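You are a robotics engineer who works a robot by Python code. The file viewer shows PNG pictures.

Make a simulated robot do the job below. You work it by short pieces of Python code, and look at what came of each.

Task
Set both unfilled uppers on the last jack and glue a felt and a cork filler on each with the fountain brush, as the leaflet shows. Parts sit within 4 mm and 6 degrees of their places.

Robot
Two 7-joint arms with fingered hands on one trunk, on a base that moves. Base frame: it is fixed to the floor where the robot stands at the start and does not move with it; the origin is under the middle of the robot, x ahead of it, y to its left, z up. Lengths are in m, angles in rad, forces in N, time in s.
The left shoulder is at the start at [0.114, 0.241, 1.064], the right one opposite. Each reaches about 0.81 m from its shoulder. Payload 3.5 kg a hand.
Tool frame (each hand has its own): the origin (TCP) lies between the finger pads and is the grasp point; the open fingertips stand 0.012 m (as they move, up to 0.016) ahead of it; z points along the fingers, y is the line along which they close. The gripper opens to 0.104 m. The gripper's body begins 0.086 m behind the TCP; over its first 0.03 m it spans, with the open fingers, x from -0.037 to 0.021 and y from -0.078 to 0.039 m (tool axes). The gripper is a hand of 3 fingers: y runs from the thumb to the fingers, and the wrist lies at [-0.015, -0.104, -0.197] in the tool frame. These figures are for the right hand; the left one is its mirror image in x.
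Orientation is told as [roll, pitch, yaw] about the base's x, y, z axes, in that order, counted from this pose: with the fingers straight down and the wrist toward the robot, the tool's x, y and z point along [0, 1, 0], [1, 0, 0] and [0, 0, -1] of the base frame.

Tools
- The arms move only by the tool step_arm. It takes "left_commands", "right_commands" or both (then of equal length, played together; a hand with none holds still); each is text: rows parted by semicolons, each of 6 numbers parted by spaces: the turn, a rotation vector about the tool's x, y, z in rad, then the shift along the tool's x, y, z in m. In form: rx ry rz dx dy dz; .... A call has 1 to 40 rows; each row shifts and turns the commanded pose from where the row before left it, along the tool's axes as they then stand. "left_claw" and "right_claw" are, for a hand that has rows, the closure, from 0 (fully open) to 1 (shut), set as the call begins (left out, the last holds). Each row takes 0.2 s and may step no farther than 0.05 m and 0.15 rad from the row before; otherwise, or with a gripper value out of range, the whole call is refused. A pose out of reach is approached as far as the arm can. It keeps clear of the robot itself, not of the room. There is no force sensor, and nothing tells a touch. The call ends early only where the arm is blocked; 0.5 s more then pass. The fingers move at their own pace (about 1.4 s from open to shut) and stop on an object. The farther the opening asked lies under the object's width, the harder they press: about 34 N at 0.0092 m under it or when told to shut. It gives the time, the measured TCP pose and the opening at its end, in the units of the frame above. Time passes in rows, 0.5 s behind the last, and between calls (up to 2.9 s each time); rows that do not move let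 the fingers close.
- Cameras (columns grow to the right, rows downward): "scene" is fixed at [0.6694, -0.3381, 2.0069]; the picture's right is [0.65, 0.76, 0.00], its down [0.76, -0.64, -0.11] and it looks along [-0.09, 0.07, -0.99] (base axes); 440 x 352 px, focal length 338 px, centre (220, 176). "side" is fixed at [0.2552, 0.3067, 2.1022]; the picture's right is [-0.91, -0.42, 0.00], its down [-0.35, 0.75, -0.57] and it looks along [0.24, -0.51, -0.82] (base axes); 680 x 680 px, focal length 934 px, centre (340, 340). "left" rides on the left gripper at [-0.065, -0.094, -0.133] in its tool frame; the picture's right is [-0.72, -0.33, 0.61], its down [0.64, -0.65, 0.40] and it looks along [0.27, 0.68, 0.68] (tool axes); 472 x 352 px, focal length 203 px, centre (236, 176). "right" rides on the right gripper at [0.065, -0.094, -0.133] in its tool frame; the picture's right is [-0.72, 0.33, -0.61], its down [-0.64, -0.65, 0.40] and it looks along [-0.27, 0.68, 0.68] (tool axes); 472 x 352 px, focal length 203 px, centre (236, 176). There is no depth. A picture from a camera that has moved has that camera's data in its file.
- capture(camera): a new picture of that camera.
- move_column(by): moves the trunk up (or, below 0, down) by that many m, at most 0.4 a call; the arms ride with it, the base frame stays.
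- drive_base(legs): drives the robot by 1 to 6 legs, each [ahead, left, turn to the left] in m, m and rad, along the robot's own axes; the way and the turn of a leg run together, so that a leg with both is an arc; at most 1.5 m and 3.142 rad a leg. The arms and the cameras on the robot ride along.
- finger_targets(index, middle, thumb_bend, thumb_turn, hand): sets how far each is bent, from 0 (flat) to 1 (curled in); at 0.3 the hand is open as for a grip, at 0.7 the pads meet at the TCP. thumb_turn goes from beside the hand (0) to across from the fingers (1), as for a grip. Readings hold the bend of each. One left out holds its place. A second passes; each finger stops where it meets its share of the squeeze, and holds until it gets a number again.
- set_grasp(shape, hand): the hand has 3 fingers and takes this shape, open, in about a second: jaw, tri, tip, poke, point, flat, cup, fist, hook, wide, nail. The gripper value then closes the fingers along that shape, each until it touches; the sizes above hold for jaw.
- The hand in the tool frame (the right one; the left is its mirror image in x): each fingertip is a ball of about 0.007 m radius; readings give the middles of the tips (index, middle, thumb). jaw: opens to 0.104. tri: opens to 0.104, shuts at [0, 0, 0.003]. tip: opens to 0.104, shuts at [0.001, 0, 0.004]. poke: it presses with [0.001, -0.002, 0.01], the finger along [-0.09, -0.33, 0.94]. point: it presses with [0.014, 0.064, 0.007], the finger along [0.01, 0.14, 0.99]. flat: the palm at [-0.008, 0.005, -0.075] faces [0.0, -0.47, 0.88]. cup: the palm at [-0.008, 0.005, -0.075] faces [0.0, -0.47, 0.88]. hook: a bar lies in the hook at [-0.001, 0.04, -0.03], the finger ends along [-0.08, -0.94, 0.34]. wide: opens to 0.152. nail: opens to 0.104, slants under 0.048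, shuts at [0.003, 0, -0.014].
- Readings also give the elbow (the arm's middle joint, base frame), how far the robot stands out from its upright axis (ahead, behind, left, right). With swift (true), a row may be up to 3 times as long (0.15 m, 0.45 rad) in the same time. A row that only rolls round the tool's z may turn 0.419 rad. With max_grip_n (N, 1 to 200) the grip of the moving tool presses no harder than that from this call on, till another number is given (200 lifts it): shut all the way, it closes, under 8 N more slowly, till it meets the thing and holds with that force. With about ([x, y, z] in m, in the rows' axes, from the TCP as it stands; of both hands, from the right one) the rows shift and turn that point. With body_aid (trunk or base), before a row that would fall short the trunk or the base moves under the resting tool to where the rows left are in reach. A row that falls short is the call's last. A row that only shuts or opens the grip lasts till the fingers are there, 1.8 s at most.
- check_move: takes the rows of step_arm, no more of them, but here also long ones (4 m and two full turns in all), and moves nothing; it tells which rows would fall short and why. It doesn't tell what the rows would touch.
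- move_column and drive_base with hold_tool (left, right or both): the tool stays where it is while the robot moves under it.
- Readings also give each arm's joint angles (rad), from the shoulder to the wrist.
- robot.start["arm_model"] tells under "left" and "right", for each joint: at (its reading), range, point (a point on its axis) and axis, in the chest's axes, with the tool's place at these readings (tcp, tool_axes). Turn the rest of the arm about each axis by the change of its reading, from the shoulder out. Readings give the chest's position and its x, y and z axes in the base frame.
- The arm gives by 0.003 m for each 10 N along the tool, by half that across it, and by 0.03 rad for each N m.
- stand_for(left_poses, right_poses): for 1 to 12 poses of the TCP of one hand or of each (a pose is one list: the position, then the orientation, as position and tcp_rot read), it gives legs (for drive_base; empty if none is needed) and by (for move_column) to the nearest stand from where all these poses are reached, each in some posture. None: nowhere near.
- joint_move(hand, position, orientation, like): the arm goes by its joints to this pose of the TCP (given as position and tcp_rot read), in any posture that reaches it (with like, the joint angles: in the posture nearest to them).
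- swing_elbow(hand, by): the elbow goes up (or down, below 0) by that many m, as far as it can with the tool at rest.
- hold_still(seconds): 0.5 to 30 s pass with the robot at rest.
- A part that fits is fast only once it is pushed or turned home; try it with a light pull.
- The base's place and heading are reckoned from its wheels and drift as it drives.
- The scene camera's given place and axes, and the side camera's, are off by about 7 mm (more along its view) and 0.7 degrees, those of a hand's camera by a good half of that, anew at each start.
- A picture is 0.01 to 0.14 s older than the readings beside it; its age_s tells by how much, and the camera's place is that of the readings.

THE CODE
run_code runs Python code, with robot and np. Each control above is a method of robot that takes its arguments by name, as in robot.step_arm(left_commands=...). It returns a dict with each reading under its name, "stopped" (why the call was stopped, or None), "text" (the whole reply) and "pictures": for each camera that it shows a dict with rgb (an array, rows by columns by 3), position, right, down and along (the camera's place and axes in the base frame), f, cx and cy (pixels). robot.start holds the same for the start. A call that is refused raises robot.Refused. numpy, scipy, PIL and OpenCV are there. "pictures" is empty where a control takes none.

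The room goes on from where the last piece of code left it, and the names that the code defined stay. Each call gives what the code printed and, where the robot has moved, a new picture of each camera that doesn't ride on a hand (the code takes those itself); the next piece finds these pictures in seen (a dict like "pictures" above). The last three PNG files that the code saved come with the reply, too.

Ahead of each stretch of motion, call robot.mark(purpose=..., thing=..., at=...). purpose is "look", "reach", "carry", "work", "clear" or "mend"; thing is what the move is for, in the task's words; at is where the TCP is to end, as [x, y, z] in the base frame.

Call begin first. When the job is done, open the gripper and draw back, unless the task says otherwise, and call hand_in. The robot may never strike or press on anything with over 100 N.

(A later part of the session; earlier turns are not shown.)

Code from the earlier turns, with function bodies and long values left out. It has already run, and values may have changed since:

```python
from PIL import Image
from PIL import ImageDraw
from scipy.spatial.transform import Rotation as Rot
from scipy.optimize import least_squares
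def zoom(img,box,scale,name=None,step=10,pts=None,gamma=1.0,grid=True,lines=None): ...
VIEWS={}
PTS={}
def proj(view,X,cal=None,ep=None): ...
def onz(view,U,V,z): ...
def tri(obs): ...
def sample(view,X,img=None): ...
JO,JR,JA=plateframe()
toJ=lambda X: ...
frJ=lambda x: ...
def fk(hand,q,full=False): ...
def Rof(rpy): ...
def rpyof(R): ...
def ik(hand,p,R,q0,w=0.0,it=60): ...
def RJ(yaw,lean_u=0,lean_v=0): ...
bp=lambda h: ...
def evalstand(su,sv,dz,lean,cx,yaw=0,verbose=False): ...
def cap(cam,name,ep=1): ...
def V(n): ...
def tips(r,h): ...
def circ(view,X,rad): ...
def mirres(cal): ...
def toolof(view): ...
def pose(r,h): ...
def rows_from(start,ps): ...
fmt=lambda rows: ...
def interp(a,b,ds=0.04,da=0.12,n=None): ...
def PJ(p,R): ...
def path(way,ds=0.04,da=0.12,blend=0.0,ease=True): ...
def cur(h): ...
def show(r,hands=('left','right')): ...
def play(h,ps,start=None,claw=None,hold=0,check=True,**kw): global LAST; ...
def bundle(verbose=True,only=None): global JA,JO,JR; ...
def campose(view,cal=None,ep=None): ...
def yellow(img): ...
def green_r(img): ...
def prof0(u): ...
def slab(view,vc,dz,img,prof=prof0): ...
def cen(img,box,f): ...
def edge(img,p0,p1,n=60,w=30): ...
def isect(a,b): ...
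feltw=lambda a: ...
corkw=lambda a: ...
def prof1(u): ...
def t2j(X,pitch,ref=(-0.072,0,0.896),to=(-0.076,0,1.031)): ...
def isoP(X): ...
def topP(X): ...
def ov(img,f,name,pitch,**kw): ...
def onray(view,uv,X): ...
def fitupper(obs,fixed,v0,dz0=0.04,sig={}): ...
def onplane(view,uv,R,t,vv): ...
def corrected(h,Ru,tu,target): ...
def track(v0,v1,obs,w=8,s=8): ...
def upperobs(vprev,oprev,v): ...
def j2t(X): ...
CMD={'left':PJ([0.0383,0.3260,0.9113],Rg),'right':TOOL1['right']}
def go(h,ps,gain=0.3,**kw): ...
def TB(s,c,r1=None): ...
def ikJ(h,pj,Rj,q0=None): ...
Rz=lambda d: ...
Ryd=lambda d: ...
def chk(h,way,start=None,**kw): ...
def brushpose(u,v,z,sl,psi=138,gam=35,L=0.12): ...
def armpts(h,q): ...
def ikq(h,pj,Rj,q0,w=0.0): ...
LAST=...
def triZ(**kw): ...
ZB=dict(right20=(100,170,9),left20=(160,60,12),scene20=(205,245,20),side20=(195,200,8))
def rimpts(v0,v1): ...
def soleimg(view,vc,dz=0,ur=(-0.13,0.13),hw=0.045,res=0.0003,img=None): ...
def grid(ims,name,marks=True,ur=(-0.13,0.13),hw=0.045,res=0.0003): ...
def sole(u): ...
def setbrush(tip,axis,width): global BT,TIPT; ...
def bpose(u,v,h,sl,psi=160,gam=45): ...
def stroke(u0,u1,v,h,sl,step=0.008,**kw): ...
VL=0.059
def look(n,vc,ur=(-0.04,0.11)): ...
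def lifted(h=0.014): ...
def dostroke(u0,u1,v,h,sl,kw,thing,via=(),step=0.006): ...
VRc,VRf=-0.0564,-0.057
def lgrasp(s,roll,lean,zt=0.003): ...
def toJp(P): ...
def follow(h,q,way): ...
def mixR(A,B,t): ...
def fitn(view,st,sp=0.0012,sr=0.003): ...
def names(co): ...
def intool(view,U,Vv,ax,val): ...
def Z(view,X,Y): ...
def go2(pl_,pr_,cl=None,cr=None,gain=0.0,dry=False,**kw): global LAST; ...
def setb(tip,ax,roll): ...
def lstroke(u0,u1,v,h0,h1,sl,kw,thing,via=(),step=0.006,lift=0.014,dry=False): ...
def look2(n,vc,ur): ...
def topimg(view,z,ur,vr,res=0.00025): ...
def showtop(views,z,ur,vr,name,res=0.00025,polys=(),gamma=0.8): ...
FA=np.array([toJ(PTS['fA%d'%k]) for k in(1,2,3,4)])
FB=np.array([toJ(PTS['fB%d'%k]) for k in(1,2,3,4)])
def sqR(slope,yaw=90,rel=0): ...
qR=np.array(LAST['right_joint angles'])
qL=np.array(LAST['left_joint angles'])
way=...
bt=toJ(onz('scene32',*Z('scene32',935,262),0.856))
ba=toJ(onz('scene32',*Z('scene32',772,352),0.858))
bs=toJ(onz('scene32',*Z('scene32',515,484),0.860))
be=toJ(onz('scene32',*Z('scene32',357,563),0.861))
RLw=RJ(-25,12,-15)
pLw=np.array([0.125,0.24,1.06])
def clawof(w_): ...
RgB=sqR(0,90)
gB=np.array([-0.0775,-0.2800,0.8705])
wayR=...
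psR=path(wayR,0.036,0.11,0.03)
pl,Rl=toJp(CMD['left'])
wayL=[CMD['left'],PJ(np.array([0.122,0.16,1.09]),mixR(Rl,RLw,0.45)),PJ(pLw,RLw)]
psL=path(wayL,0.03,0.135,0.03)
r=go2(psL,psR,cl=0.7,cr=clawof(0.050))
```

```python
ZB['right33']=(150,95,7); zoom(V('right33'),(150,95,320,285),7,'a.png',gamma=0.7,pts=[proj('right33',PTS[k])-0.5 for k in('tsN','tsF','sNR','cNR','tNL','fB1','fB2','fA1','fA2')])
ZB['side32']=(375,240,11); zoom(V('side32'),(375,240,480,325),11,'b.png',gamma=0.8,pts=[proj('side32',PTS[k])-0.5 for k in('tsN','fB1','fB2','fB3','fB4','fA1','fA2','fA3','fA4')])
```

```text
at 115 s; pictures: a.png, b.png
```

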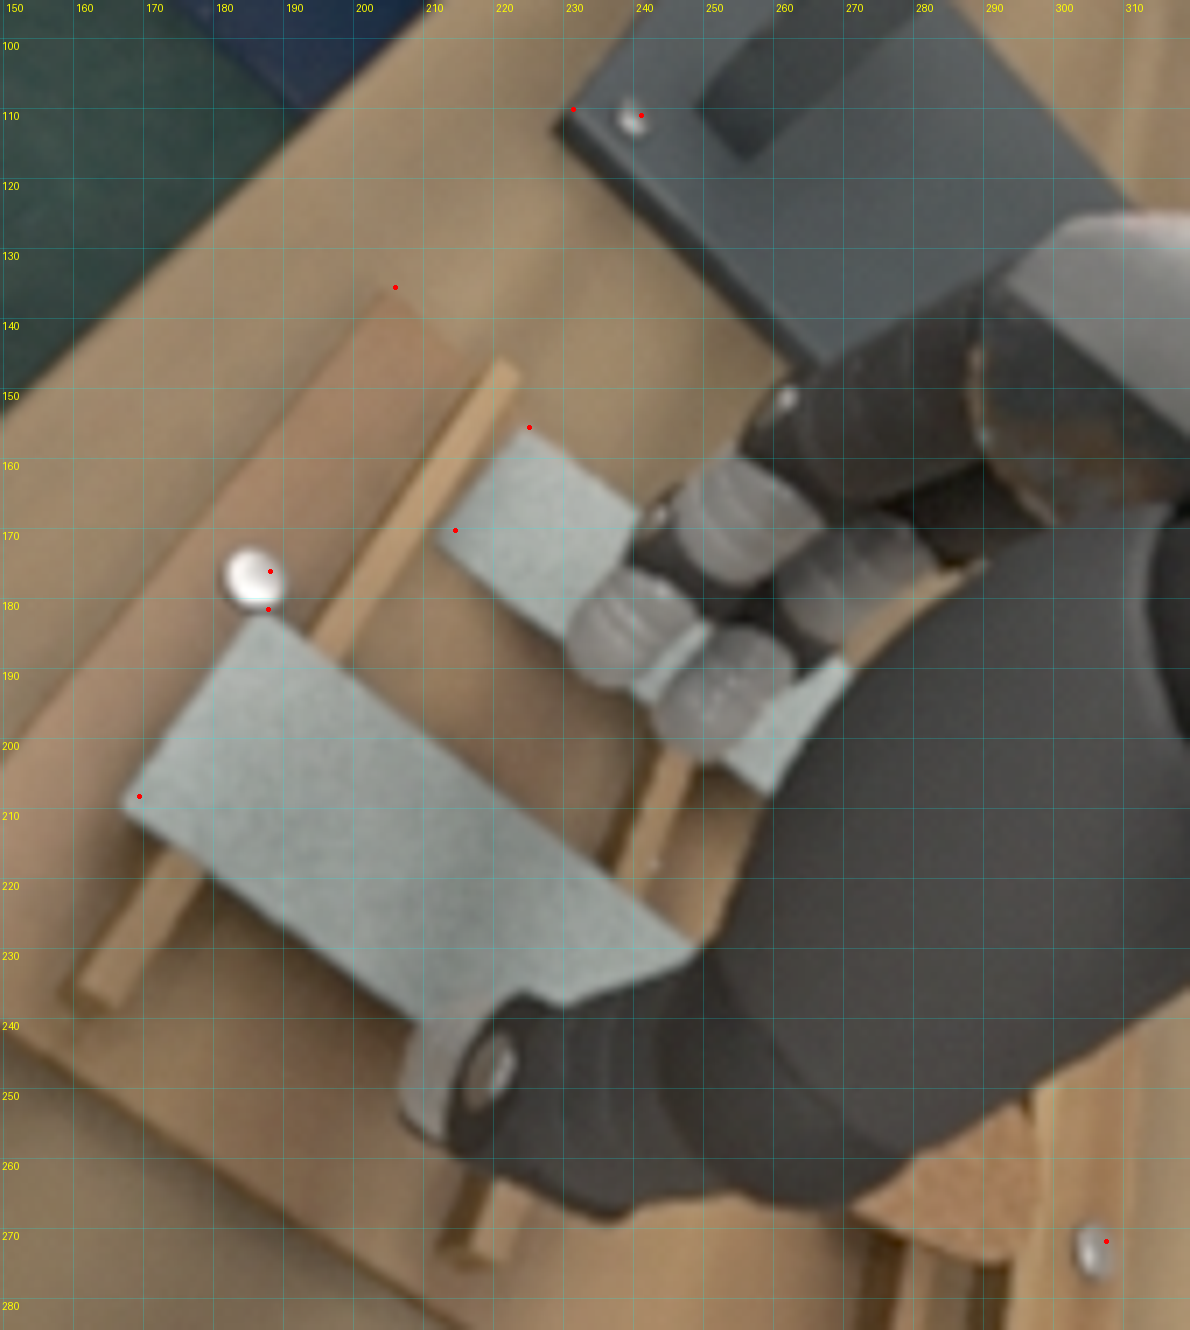

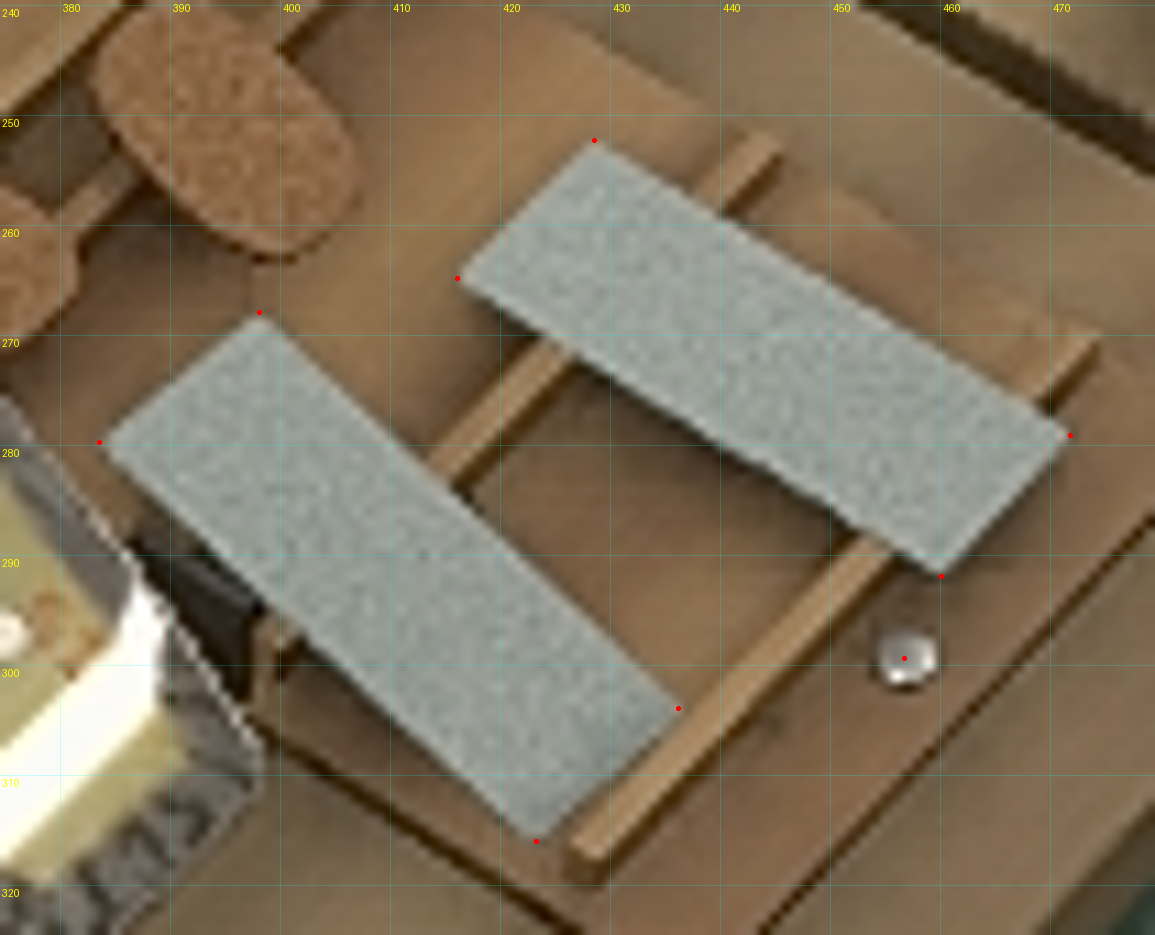

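```python
ZB['right33']=(150,95,7)
st={'tsN':Z('right33',256,578),'tsF':Z('right33',1095,1250),'sNR':Z('right33',633,119),'cNR':Z('right33',564,114),'fB2':Z('right33',262,609),'fA2':Z('right33',525,427)}
fitn('right33',st)
pr,Rr=toJp(cur('right')); print(pr+VIEWS['right33']['n'][:3]@JR, toJp(CMD['right'])[0])
for nm,kw in dict(fB2=dict(right33=(262,609),side32=(940,577)),fB1=dict(right33=(120,803),side32=(1072,436)),fA2=dict(right33=(525,427),side32=(537,843)),fA1=dict(right33=(436,536),side32=(680,709)),railN=dict(right33=(100,997),side32=(1093,336)),railNL=dict(right33=(510,366),side32=(585,848))).items():
    X,r=triZ(**kw); print(nm,X.round(4),r)
# planes of the two long edges seen from the hand: v as a function of assumed z
for z in(0.864,0.866,0.868,0.870):
    print(z,[toJ(onz('right33',*Z('right33',*p),z)).round(4)[:2] for p in((262,609),(690,942),(120,803),(420,1020))])
```

```text
shift J mm [0.6 0.6 0.5] deg [ 0.14 -0.12  0.07] [ 0.6 -0.4  0.3 -0.6  0.3 -0.1  0.4 -0.2 -0.6  0.5 -0.5  0.6]
[-0.07468559 -0.27897956  0.89906249] [-0.0775 -0.28    0.8955]
fB2 [-0.1204 -0.2628  0.8677] [-0.04 -0.02 -0.07 -0.05]
fB1 [-0.1204 -0.298   0.8674] [0.09 0.04 0.17 0.1 ]
fA2 [-0.1002 -0.1894  0.8591] [-0.14 -0.06 -0.15 -0.12]
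fA1 [-0.1027 -0.2233  0.8588] [0.29 0.13 0.36 0.28]
railN [-0.1092 -0.3176  0.8653] [-0.29 -0.13 -0.57 -0.37]
railNL [-0.1098 -0.1884  0.8668] [0.13 0.06 0.15 0.12]
0.864 [array([-0.1199, -0.2602]), array([-0.0344, -0.2589]), array([-0.12  , -0.2963]), array([-0.0708, -0.2962])]
0.866 [array([-0.1202, -0.2616]), array([-0.0357, -0.2603]), array([-0.1203, -0.2973]), array([-0.0716, -0.2971])]
0.868 [array([-0.1204, -0.263 ]), array([-0.037 , -0.2617]), array([-0.1206, -0.2983]), array([-0.0724, -0.2981])]
0.87 [array([-0.1207, -0.2644]), array([-0.0382, -0.2632]), array([-0.1208, -0.2992]), array([-0.0733, -0.2991])]
at 115 s; pictures: none, as the robot has not moved
```

```python
CMD['right']=(frJ(np.array([-0.0752,-0.2793,0.8986])),CMD['right'][1])
gB=np.array([-0.0772,-0.2800,0.8702])
robot.mark(purpose='reach',thing='felt filler',at=list(frJ(gB)))
a=CMD['right']; b=PJ(gB,RgB)
go('right',[(a[0]+(b[0]-a[0])*t,b[1]) for t in(0.4,0.8,1.0)],gain=0.0)
r=go('right',[],hold=1,claw=1.0,max_grip_n=5)
print(r['right_fingertips'],r['right_bend'])
for c in ('right','side'): cap(c,c+'34')
ZB['right34']=(140,130,7); zoom(V('right34'),(140,130,300,270),7,'a.png',gamma=0.7,pts=[proj('right34',PTS[k])-0.5 for k in('tsN','fB1','fB2','fB3','fB4','fA1','fA2')])
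ZB['side34']=(375,215,10); zoom(V('side34'),(375,215,485,325),10,'b.png',gamma=0.8,pts=[proj('side34',PTS[k])-0.5 for k in('tsN','fB1','fB2','fB3','fB4')])
```

```text
stopped None t 116.4
right J [-0.0773 -0.2788  0.8694] rpyJ [ 0.2  0.  90. ] open 0.0494 q [1.171, 1.176, -1.457, 1.888, 1.857, -0.911, -1.101] elbow [-0.275 -0.543  1.152]
[0.2041, -0.3379, -0.251] [0.2477, -0.3481, 1.2206]
err J mm [-0.1  1.2 -0.8] deg [-0.    0.17  0.01]
stopped None t 117.8
right J [-0.0773 -0.2789  0.8696] rpyJ [ 0.2  0.  90. ] open 0.0329 q [1.171, 1.176, -1.457, 1.89, 1.857, -0.911, -1.1] elbow [-0.275 -0.543  1.152]
[0.2041, -0.3379, -0.251] [0.2476, -0.3481, 1.2206]
[[0.0059, 0.0215, 0.0041], [-0.011, 0.021, 0.0034], [-0.0003, -0.0231, 0.002]] [0.59, 0.6, 0.56, 1.0]
at 118 s; pictures: scene, side, a.png, b.png
```

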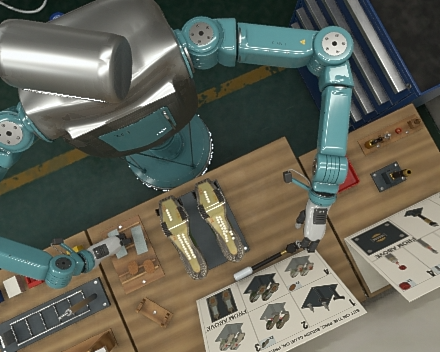

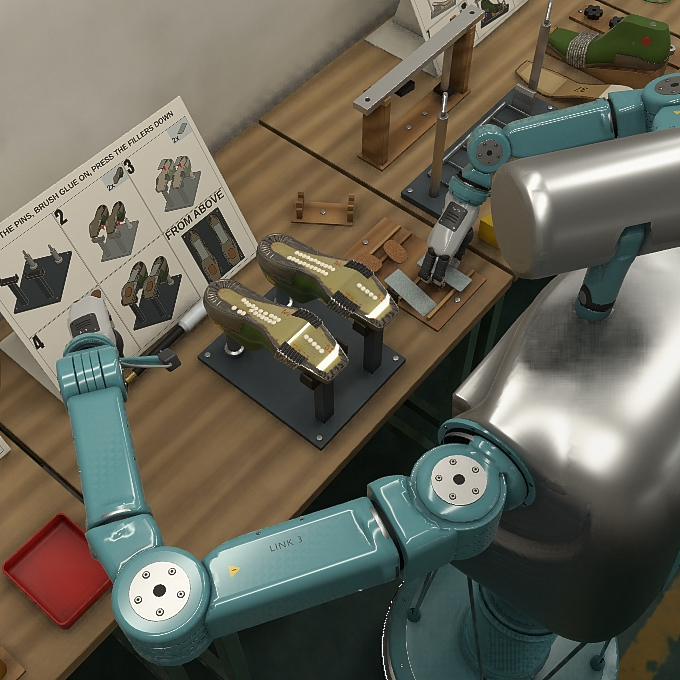

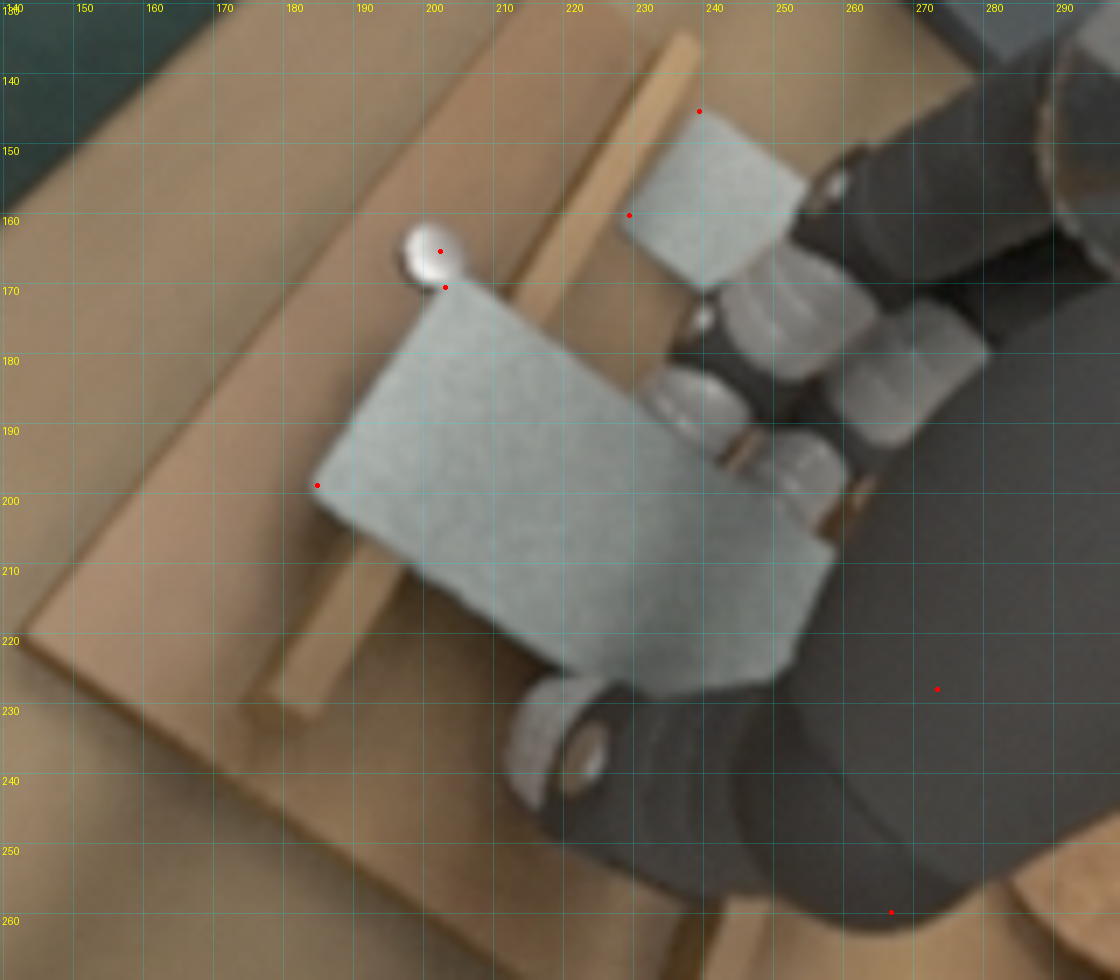

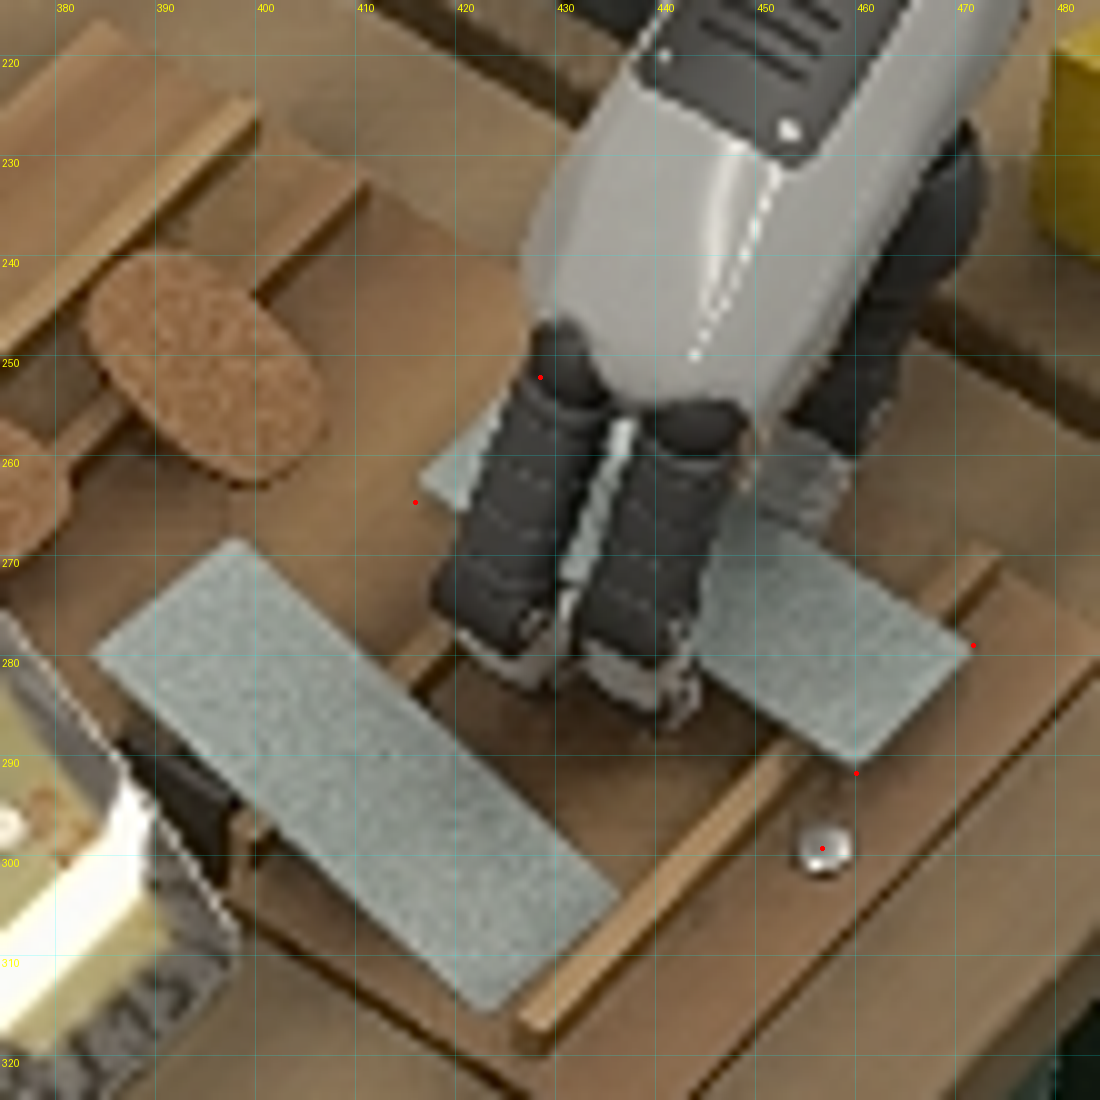

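```python
FL,FW,FTH=0.0912,0.0355,0.0023
def rect(c,R,L=FL,W=FW): return np.array([c+R@[a*L/2,b*W/2,0] for a,b in((-1,-1),(-1,1),(1,1),(1,-1))])   # near-right, near-left, far-left, far-right
def target(uc,vc,slope,up=0.0):
    R=Ryd(slope); return np.array([uc,vc,sole(uc)])+R[:,2]*up,R
def handfor(c,R,Ft):   # J pose of the hand that puts the held part (Ft: centre, axes in tool) at c,R
    Rh=R@Ft[1].T; return c-Rh@Ft[0],Rh
pr,Rr=toJp(CMD['right'])
cB=np.array([-0.075,-0.2802,0.869]); FtB=((cB-pr)@Rr,Rr.T@Rot.from_euler('x',2,degrees=True).as_matrix())
ph,Rh=handfor(*target(0.0284,VL,12.5,FTH+0.021),FtB); print(ph)
wayR=[CMD['right'],PJ(pr+[0,0,0.05],Rr),PJ(np.array([-0.055,-0.225,1.055]),mixR(Rr,Rh,0.3)),PJ(np.array([-0.02,-0.11,1.092]),mixR(Rr,Rh,0.6)),PJ(ph+[0,-0.02,0.03],Rh),PJ(ph,Rh)]
ps=[PJ(pr+[0,0,0.006],Rr)]; wayR[0]=ps[0]; ps+=path(wayR,0.036,0.11,0.03); print(len(ps))
print(np.array([toJ(p) for p,R in ps]).round(3))
robot.mark(purpose='carry',thing='felt filler',at=list(frJ(ph-[0,0,0.016])))
r=go('right',ps,gain=0.0); print(r['right_fingertips'],r['right_opening'])
for c in ('right','side','scene'): cap(c,c+'35')
ZB['right35']=(140,130,7); zoom(V('right35'),(140,130,300,270),7,'a.png',gamma=0.7)
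ZB['side35']=(195,230,8); zoom(V('side35'),(195,230,335,370),8,'b.png',gamma=0.8)
ZB['scene35']=(185,180,12); zoom(V('scene35'),(185,180,265,270),12,'c.png',gamma=0.8)
```

```text
[0.03155325 0.05924176 1.04876344]
17
[[-0.077 -0.28   0.876]
 [-0.077 -0.28   0.893]
 [-0.076 -0.277  0.926]
 [-0.071 -0.265  0.958]
 [-0.066 -0.252  0.988]
 [-0.061 -0.24   1.019]
 [-0.055 -0.225  1.049]
 [-0.046 -0.197  1.064]
 [-0.037 -0.166  1.074]
 [-0.028 -0.135  1.084]
 [-0.018 -0.104  1.091]
 [-0.007 -0.072  1.089]
 [ 0.004 -0.04   1.086]
 [ 0.015 -0.009  1.083]
 [ 0.026  0.023  1.08 ]
 [ 0.032  0.05   1.063]
 [ 0.032  0.059  1.049]]
stopped None t 121.6
right J [0.0292 0.0613 1.0469] rpyJ [12.6  2.1 90.4] open 0.0001 q [1.649, -0.023, -1.396, 0.916, 1.958, -1.311, -0.611] elbow [-0.098 -0.241  1.211]
[0.2041, -0.3379, -0.251] [0.2477, -0.3482, 1.2205]
err J mm [-2.3  2.  -1.9] deg [-0.17  0.1  -0.03]
[[0.0054, 0.0035, 0.0036], [-0.0108, 0.0027, 0.0042], [0.0, -0.0049, 0.0028]] 0.0001
at 122 s; pictures: scene, side, a.png, b.png, c.png
```

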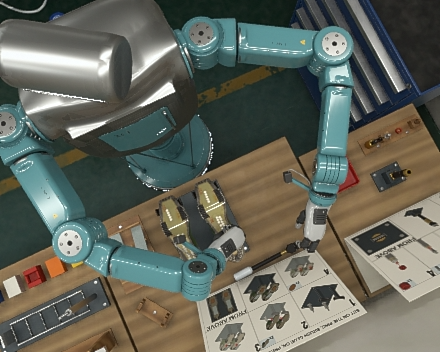

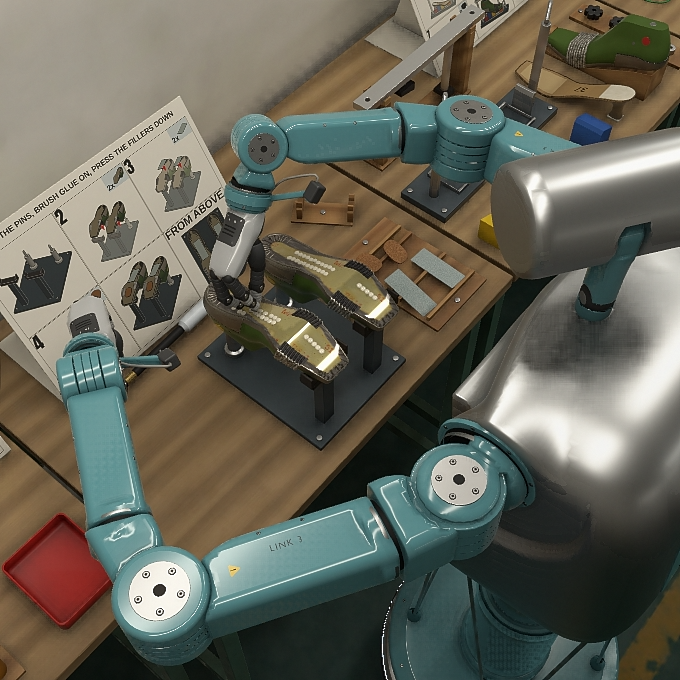

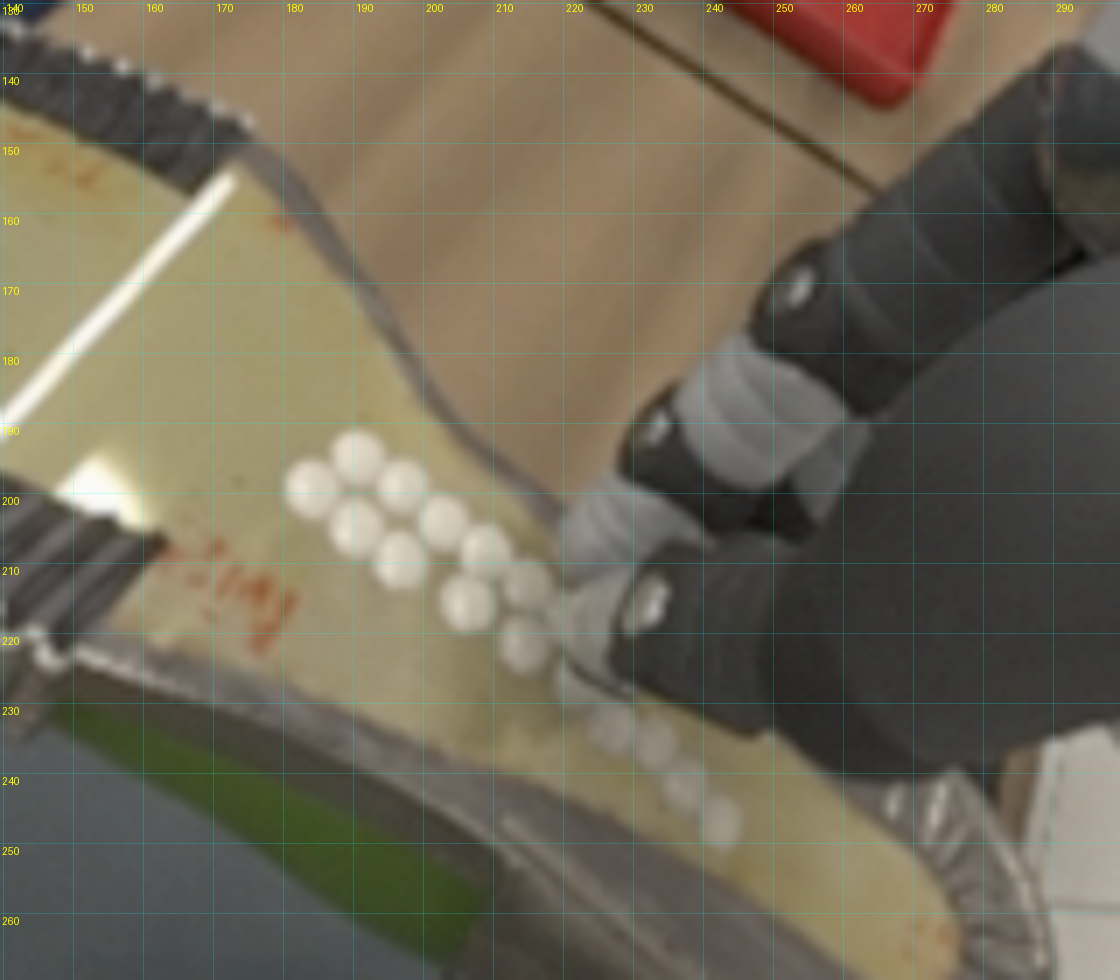

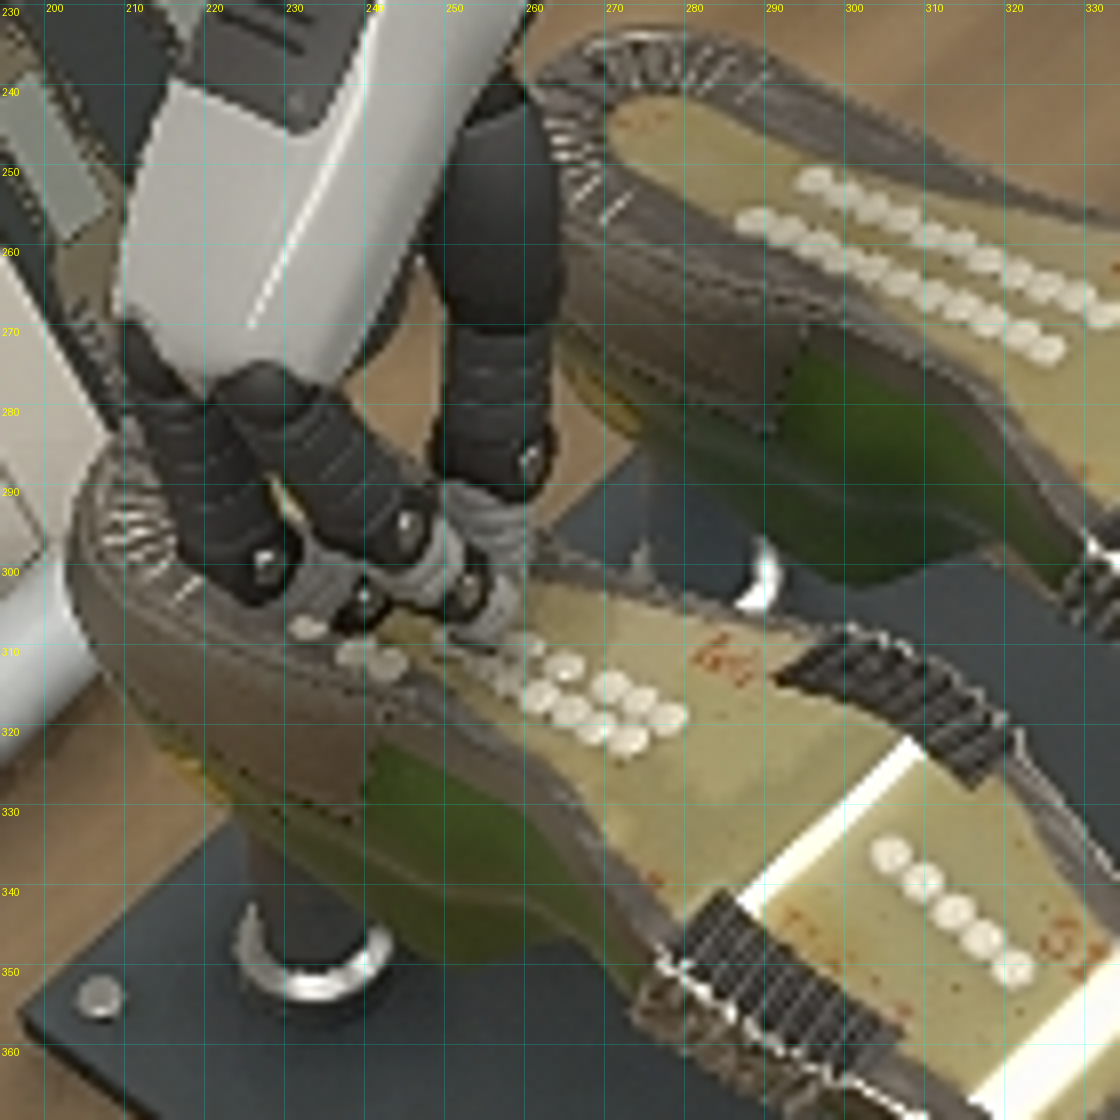

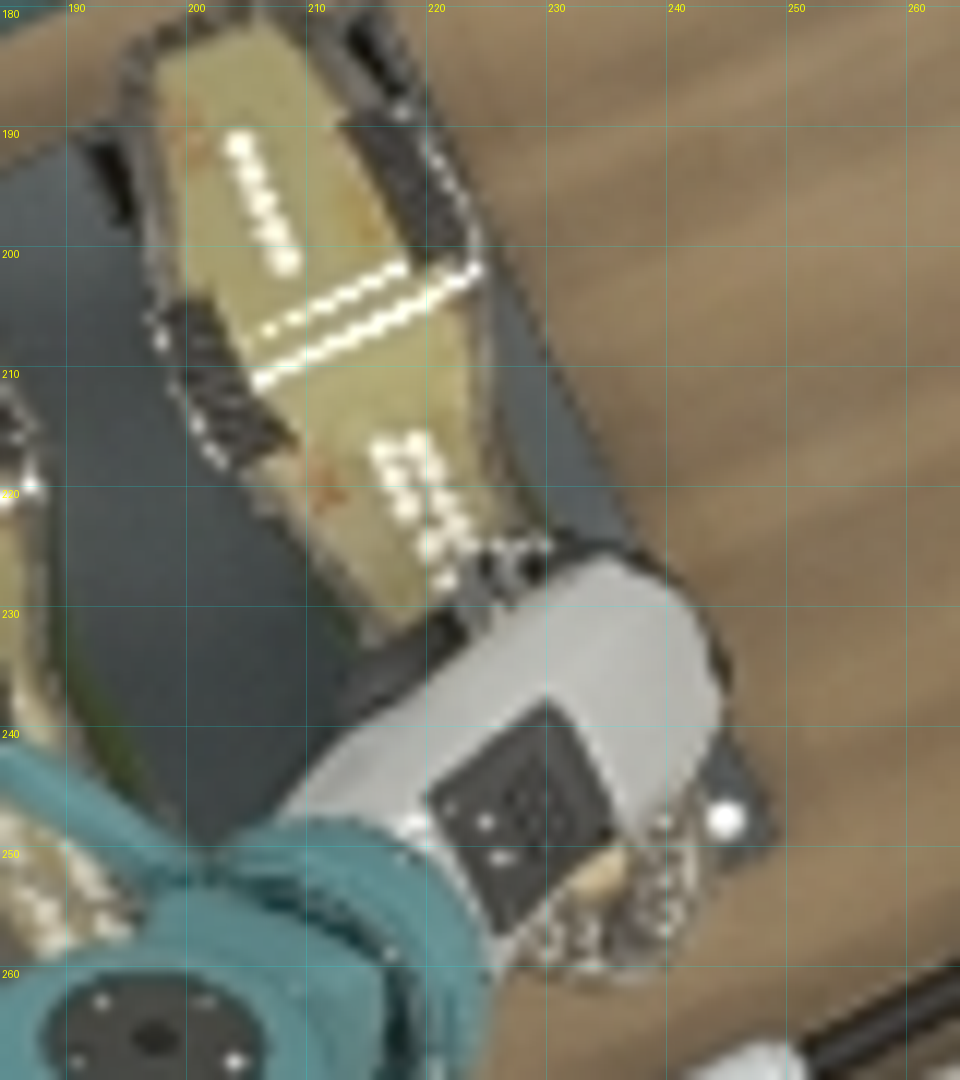

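```python
robot.mark(purpose='mend',thing='felt filler',at=list(frJ(gB)))
LAST=robot.set_grasp(shape='nail',hand='right'); print(LAST['right_fingertips'],LAST['right_opening'],LAST['right_bend'])
for c in ('right','side'): cap(c,c+'36')
ph,Rh=toJp(CMD['right'])
wayR=[CMD['right'],PJ(ph+[0,-0.015,0.035],Rh),PJ(np.array([-0.02,-0.11,1.095]),mixR(RgB,Rh,0.6)),PJ(np.array([-0.055,-0.235,1.06]),mixR(RgB,Rh,0.3)),PJ(gB+[0,0,0.075],RgB),PJ(gB+[0,0,0.024],RgB)]
ps=path(wayR,0.04,0.11,0.03)
r=go('right',ps,gain=0.0,claw=clawof(0.045)); print(r['right_fingertips'],r['right_opening'],r['right_bend'])
for c in ('right','side','scene'): cap(c,c+'37')
ZB['right37']=(140,130,7); zoom(V('right37'),(140,130,300,290),7,'a.png',gamma=0.6)
ZB['side37']=(375,205,10); zoom(V('side37'),(375,205,485,325),10,'b.png',gamma=0.7)
zoom(V('side36'),(170,210,330,350),7,'c.png',gamma=0.7)
```

```text
[[0.0009, 0.0528, 0.0036], [-0.0093, -0.0046, -0.0442], [-0.0002, -0.0548, 0.0026]] 0.096 [0.33, 0.91, 0.32, 0.98]
stopped None t 126.1
right J [-0.0792 -0.2791  0.8913] rpyJ [ 0.1  0.1 90.2] open 0.0447 q [1.218, 1.206, -1.445, 1.936, 1.871, -0.949, -1.065] elbow [-0.277 -0.55   1.159]
[0.2041, -0.3379, -0.251] [0.2477, -0.3481, 1.2201]
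err J mm [-2.   0.9 -2.9] deg [-0.11  0.06  0.18]
[[0.0007, 0.0297, -0.014], [-0.0083, -0.004, -0.0467], [0.0009, -0.0305, -0.0153]] 0.0447 [0.61, 0.93, 0.4, 1.0]
at 126 s; pictures: scene, side, a.png, b.png, c.png
```

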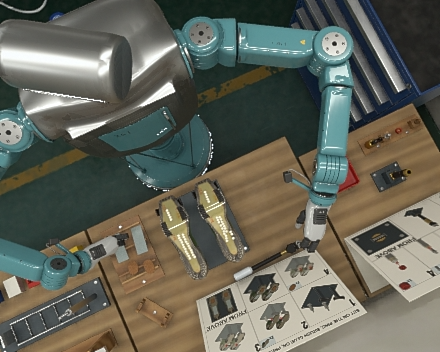

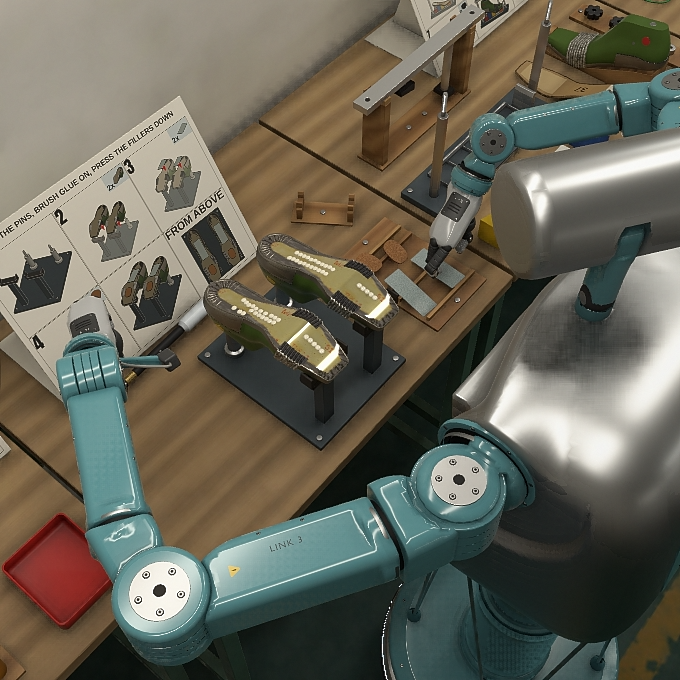

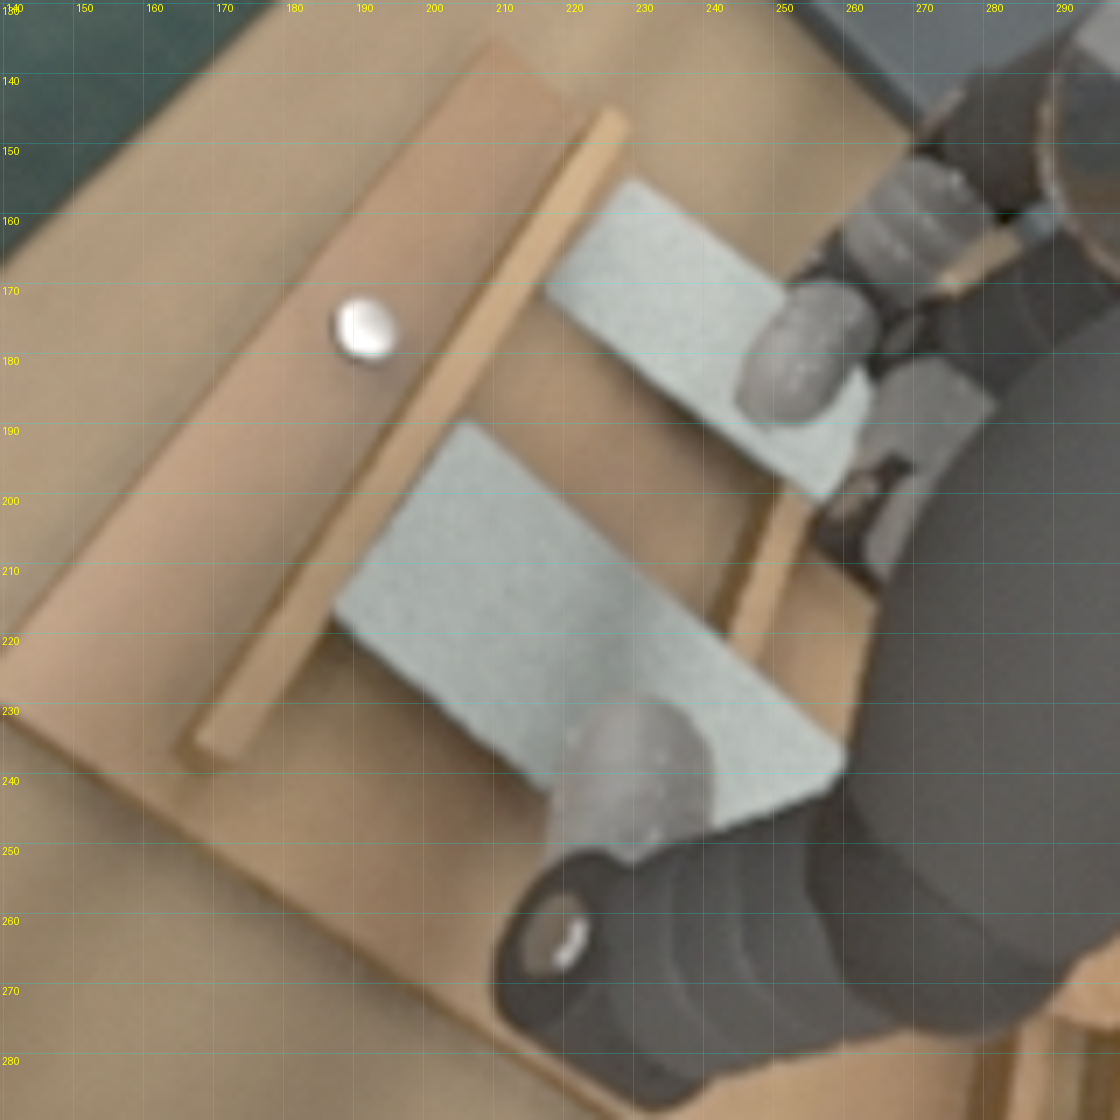

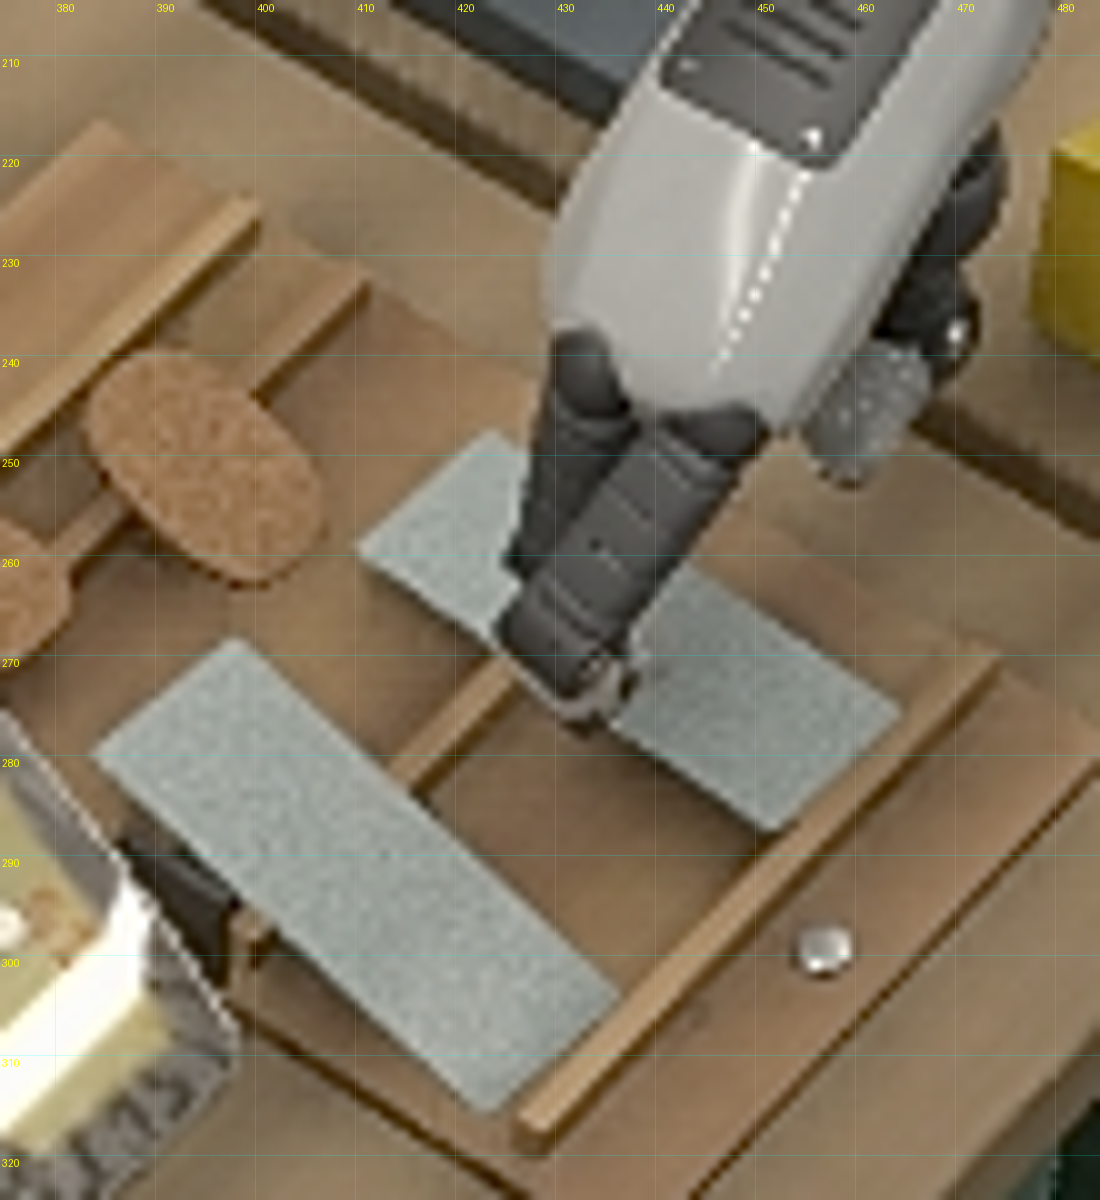

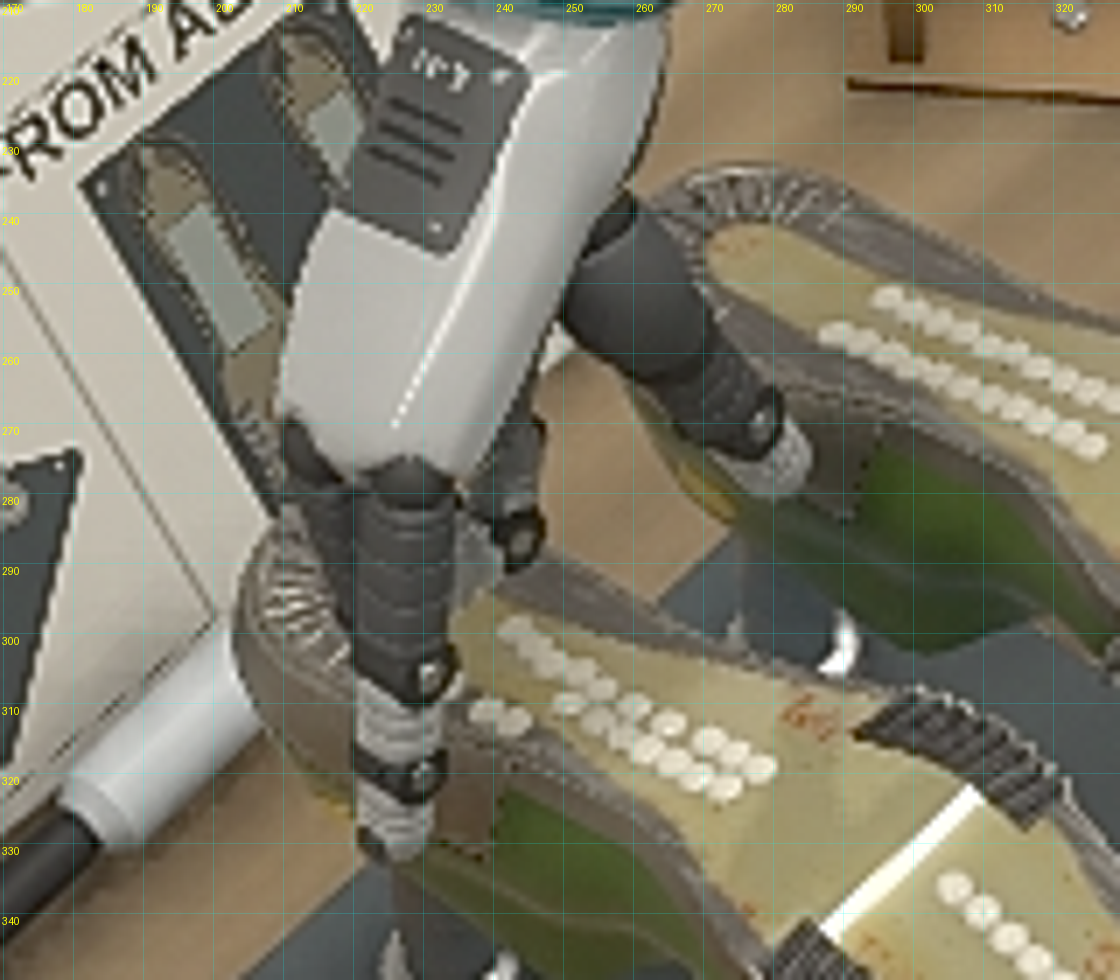

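```python
print('thumb IP',intool('right37',*Z('right37',557,935),0,0.009),'tip',LAST['right_fingertips'][2])
print('jaw thumb IP',intool('right34',*Z('right34',583,758),0,0.009),'index DIP',intool('right34',*Z('right34',700,320),0,0.013),'PIP',intool('right34',*Z('right34',830,190),0,0.014))
st={'tsN':Z('right37',365,329),'fA2':Z('right37',632,175),'fA1':Z('right37',543,290)}
PTS['fA1']=frJ(np.array([-0.1027,-0.2233,0.8588])); PTS['fA2']=frJ(np.array([-0.1002,-0.1894,0.8591]))
PTS['tsN']=tri([('right33',*Z('right33',256,578)),('side32',*Z('side32',905,658))])[0]
PTS['railN']=frJ(np.array([-0.1092,-0.3176,0.8653])); st['railN']=Z('right37',218,749)
fitn('right37',st)
pr,Rr=toJp(cur('right')); print(pr+VIEWS['right37']['n'][:3]@JR, toJp(CMD['right'])[0])
for nm,kw in dict(b2=dict(right37=(466,417),side37=(765,836)),b1=dict(right37=(331,606),side37=(903,712))).items():
    X,r=triZ(**kw); print(nm,X.round(4),r)
ZB['scene37']=(95,205,12); zoom(V('scene37'),(95,205,175,290),12,'a.png',gamma=0.8)
def fitrect(obs,edges,c0,R0_,L=FL,W=FW,prior=None):
    "obs: (view,corner,U,V); edges: (view,i,j,U,V) points on the edge i-j"
    def f(x):
        R=Rot.from_rotvec(x[3:]).as_matrix()@R0_; C=frJ(rect(c0+x[:3],R,L,W)); e=[]
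        for v,k,U,W_ in obs: e+=list(proj(v,C[k])-[U,W_])
        for v,i,j,U,W_ in edges:
            a,b=proj(v,C[i]),proj(v,C[j]); t=(b-a)/np.linalg.norm(b-a); e.append(t[0]*(W_-a[1])-t[1]*(U-a[0]))
        return np.concatenate([e,x[:3]/0.02,x[3:]/(prior if prior is not None else 0.5)])
    r=least_squares(f,np.zeros(6),x_scale=0.001); R=Rot.from_rotvec(r.x[3:]).as_matrix()@R0_; c=c0+r.x[:3]
    print('centre',c.round(4),'yaw,slope,roll',Rot.from_matrix(R).as_euler('ZYX',degrees=True).round(1),'res',r.fun[:-6].round(1))
    return c,R
O=lambda v,k,X,Y:(v,k,*Z(v,X,Y)); E=lambda v,i,j,X,Y:(v,i,j,*Z(v,X,Y))
cB,RB_=fitrect([O('right37',1,466,417),O('right37',0,331,606),O('side37',1,765,836),O('side37',0,903,712),O('side37',2,352,546),O('side37',3,490,427)],[E('right37',1,2,842,752)],np.array([-0.059,-0.278,0.866]),Ryd(-11))
cA,RA_=fitrect([O('right37',1,632,175),O('right37',0,543,290),O('side37',1,486,1117),O('side37',0,622,994),O('side37',2,88,752),O('side37',3,236,634)],[],np.array([-0.057,-0.21,0.866]),Ryd(-11))
```

```text
thumb IP [ 0.009      -0.05419019 -0.0261162 ] tip [0.0009, -0.0305, -0.0153]
jaw thumb IP [ 0.009      -0.03480744 -0.01745359] index DIP [ 0.013       0.03452268 -0.0059254 ] PIP [ 0.014       0.04505864 -0.02899886]
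shift J mm [ 0.5 -0.2  0.5] deg [ 0.02 -0.03 -0.03] [ 0.3 -0.1 -0.4  0.3  0.4 -0.4 -0.2  0.2]
[-0.07876825 -0.27934074  0.89175572] [-0.0772 -0.28    0.8942]
b2 [-0.1048 -0.2601  0.8671] [0.18 0.09 0.27 0.21]
b1 [-0.1072 -0.296   0.8676] [0.14 0.06 0.23 0.18]
centre [-0.0604 -0.2807  0.8676] yaw,slope,roll [-3.3 -0.4 -0.2] res [ 0.   0.1  0.3  0.1  0.4  0.1  0.   0.3  0.3 -0.1 -0.1  0.1 -0. ]
centre [-0.0568 -0.2102  0.8674] yaw,slope,roll [ -4.8 -10.6   0.7] res [-0.   0.   0.  -0.  -0.3 -0.   0.4  0.1  0.1 -0.1 -0.3  0. ]
at 126 s; pictures: a.png
```

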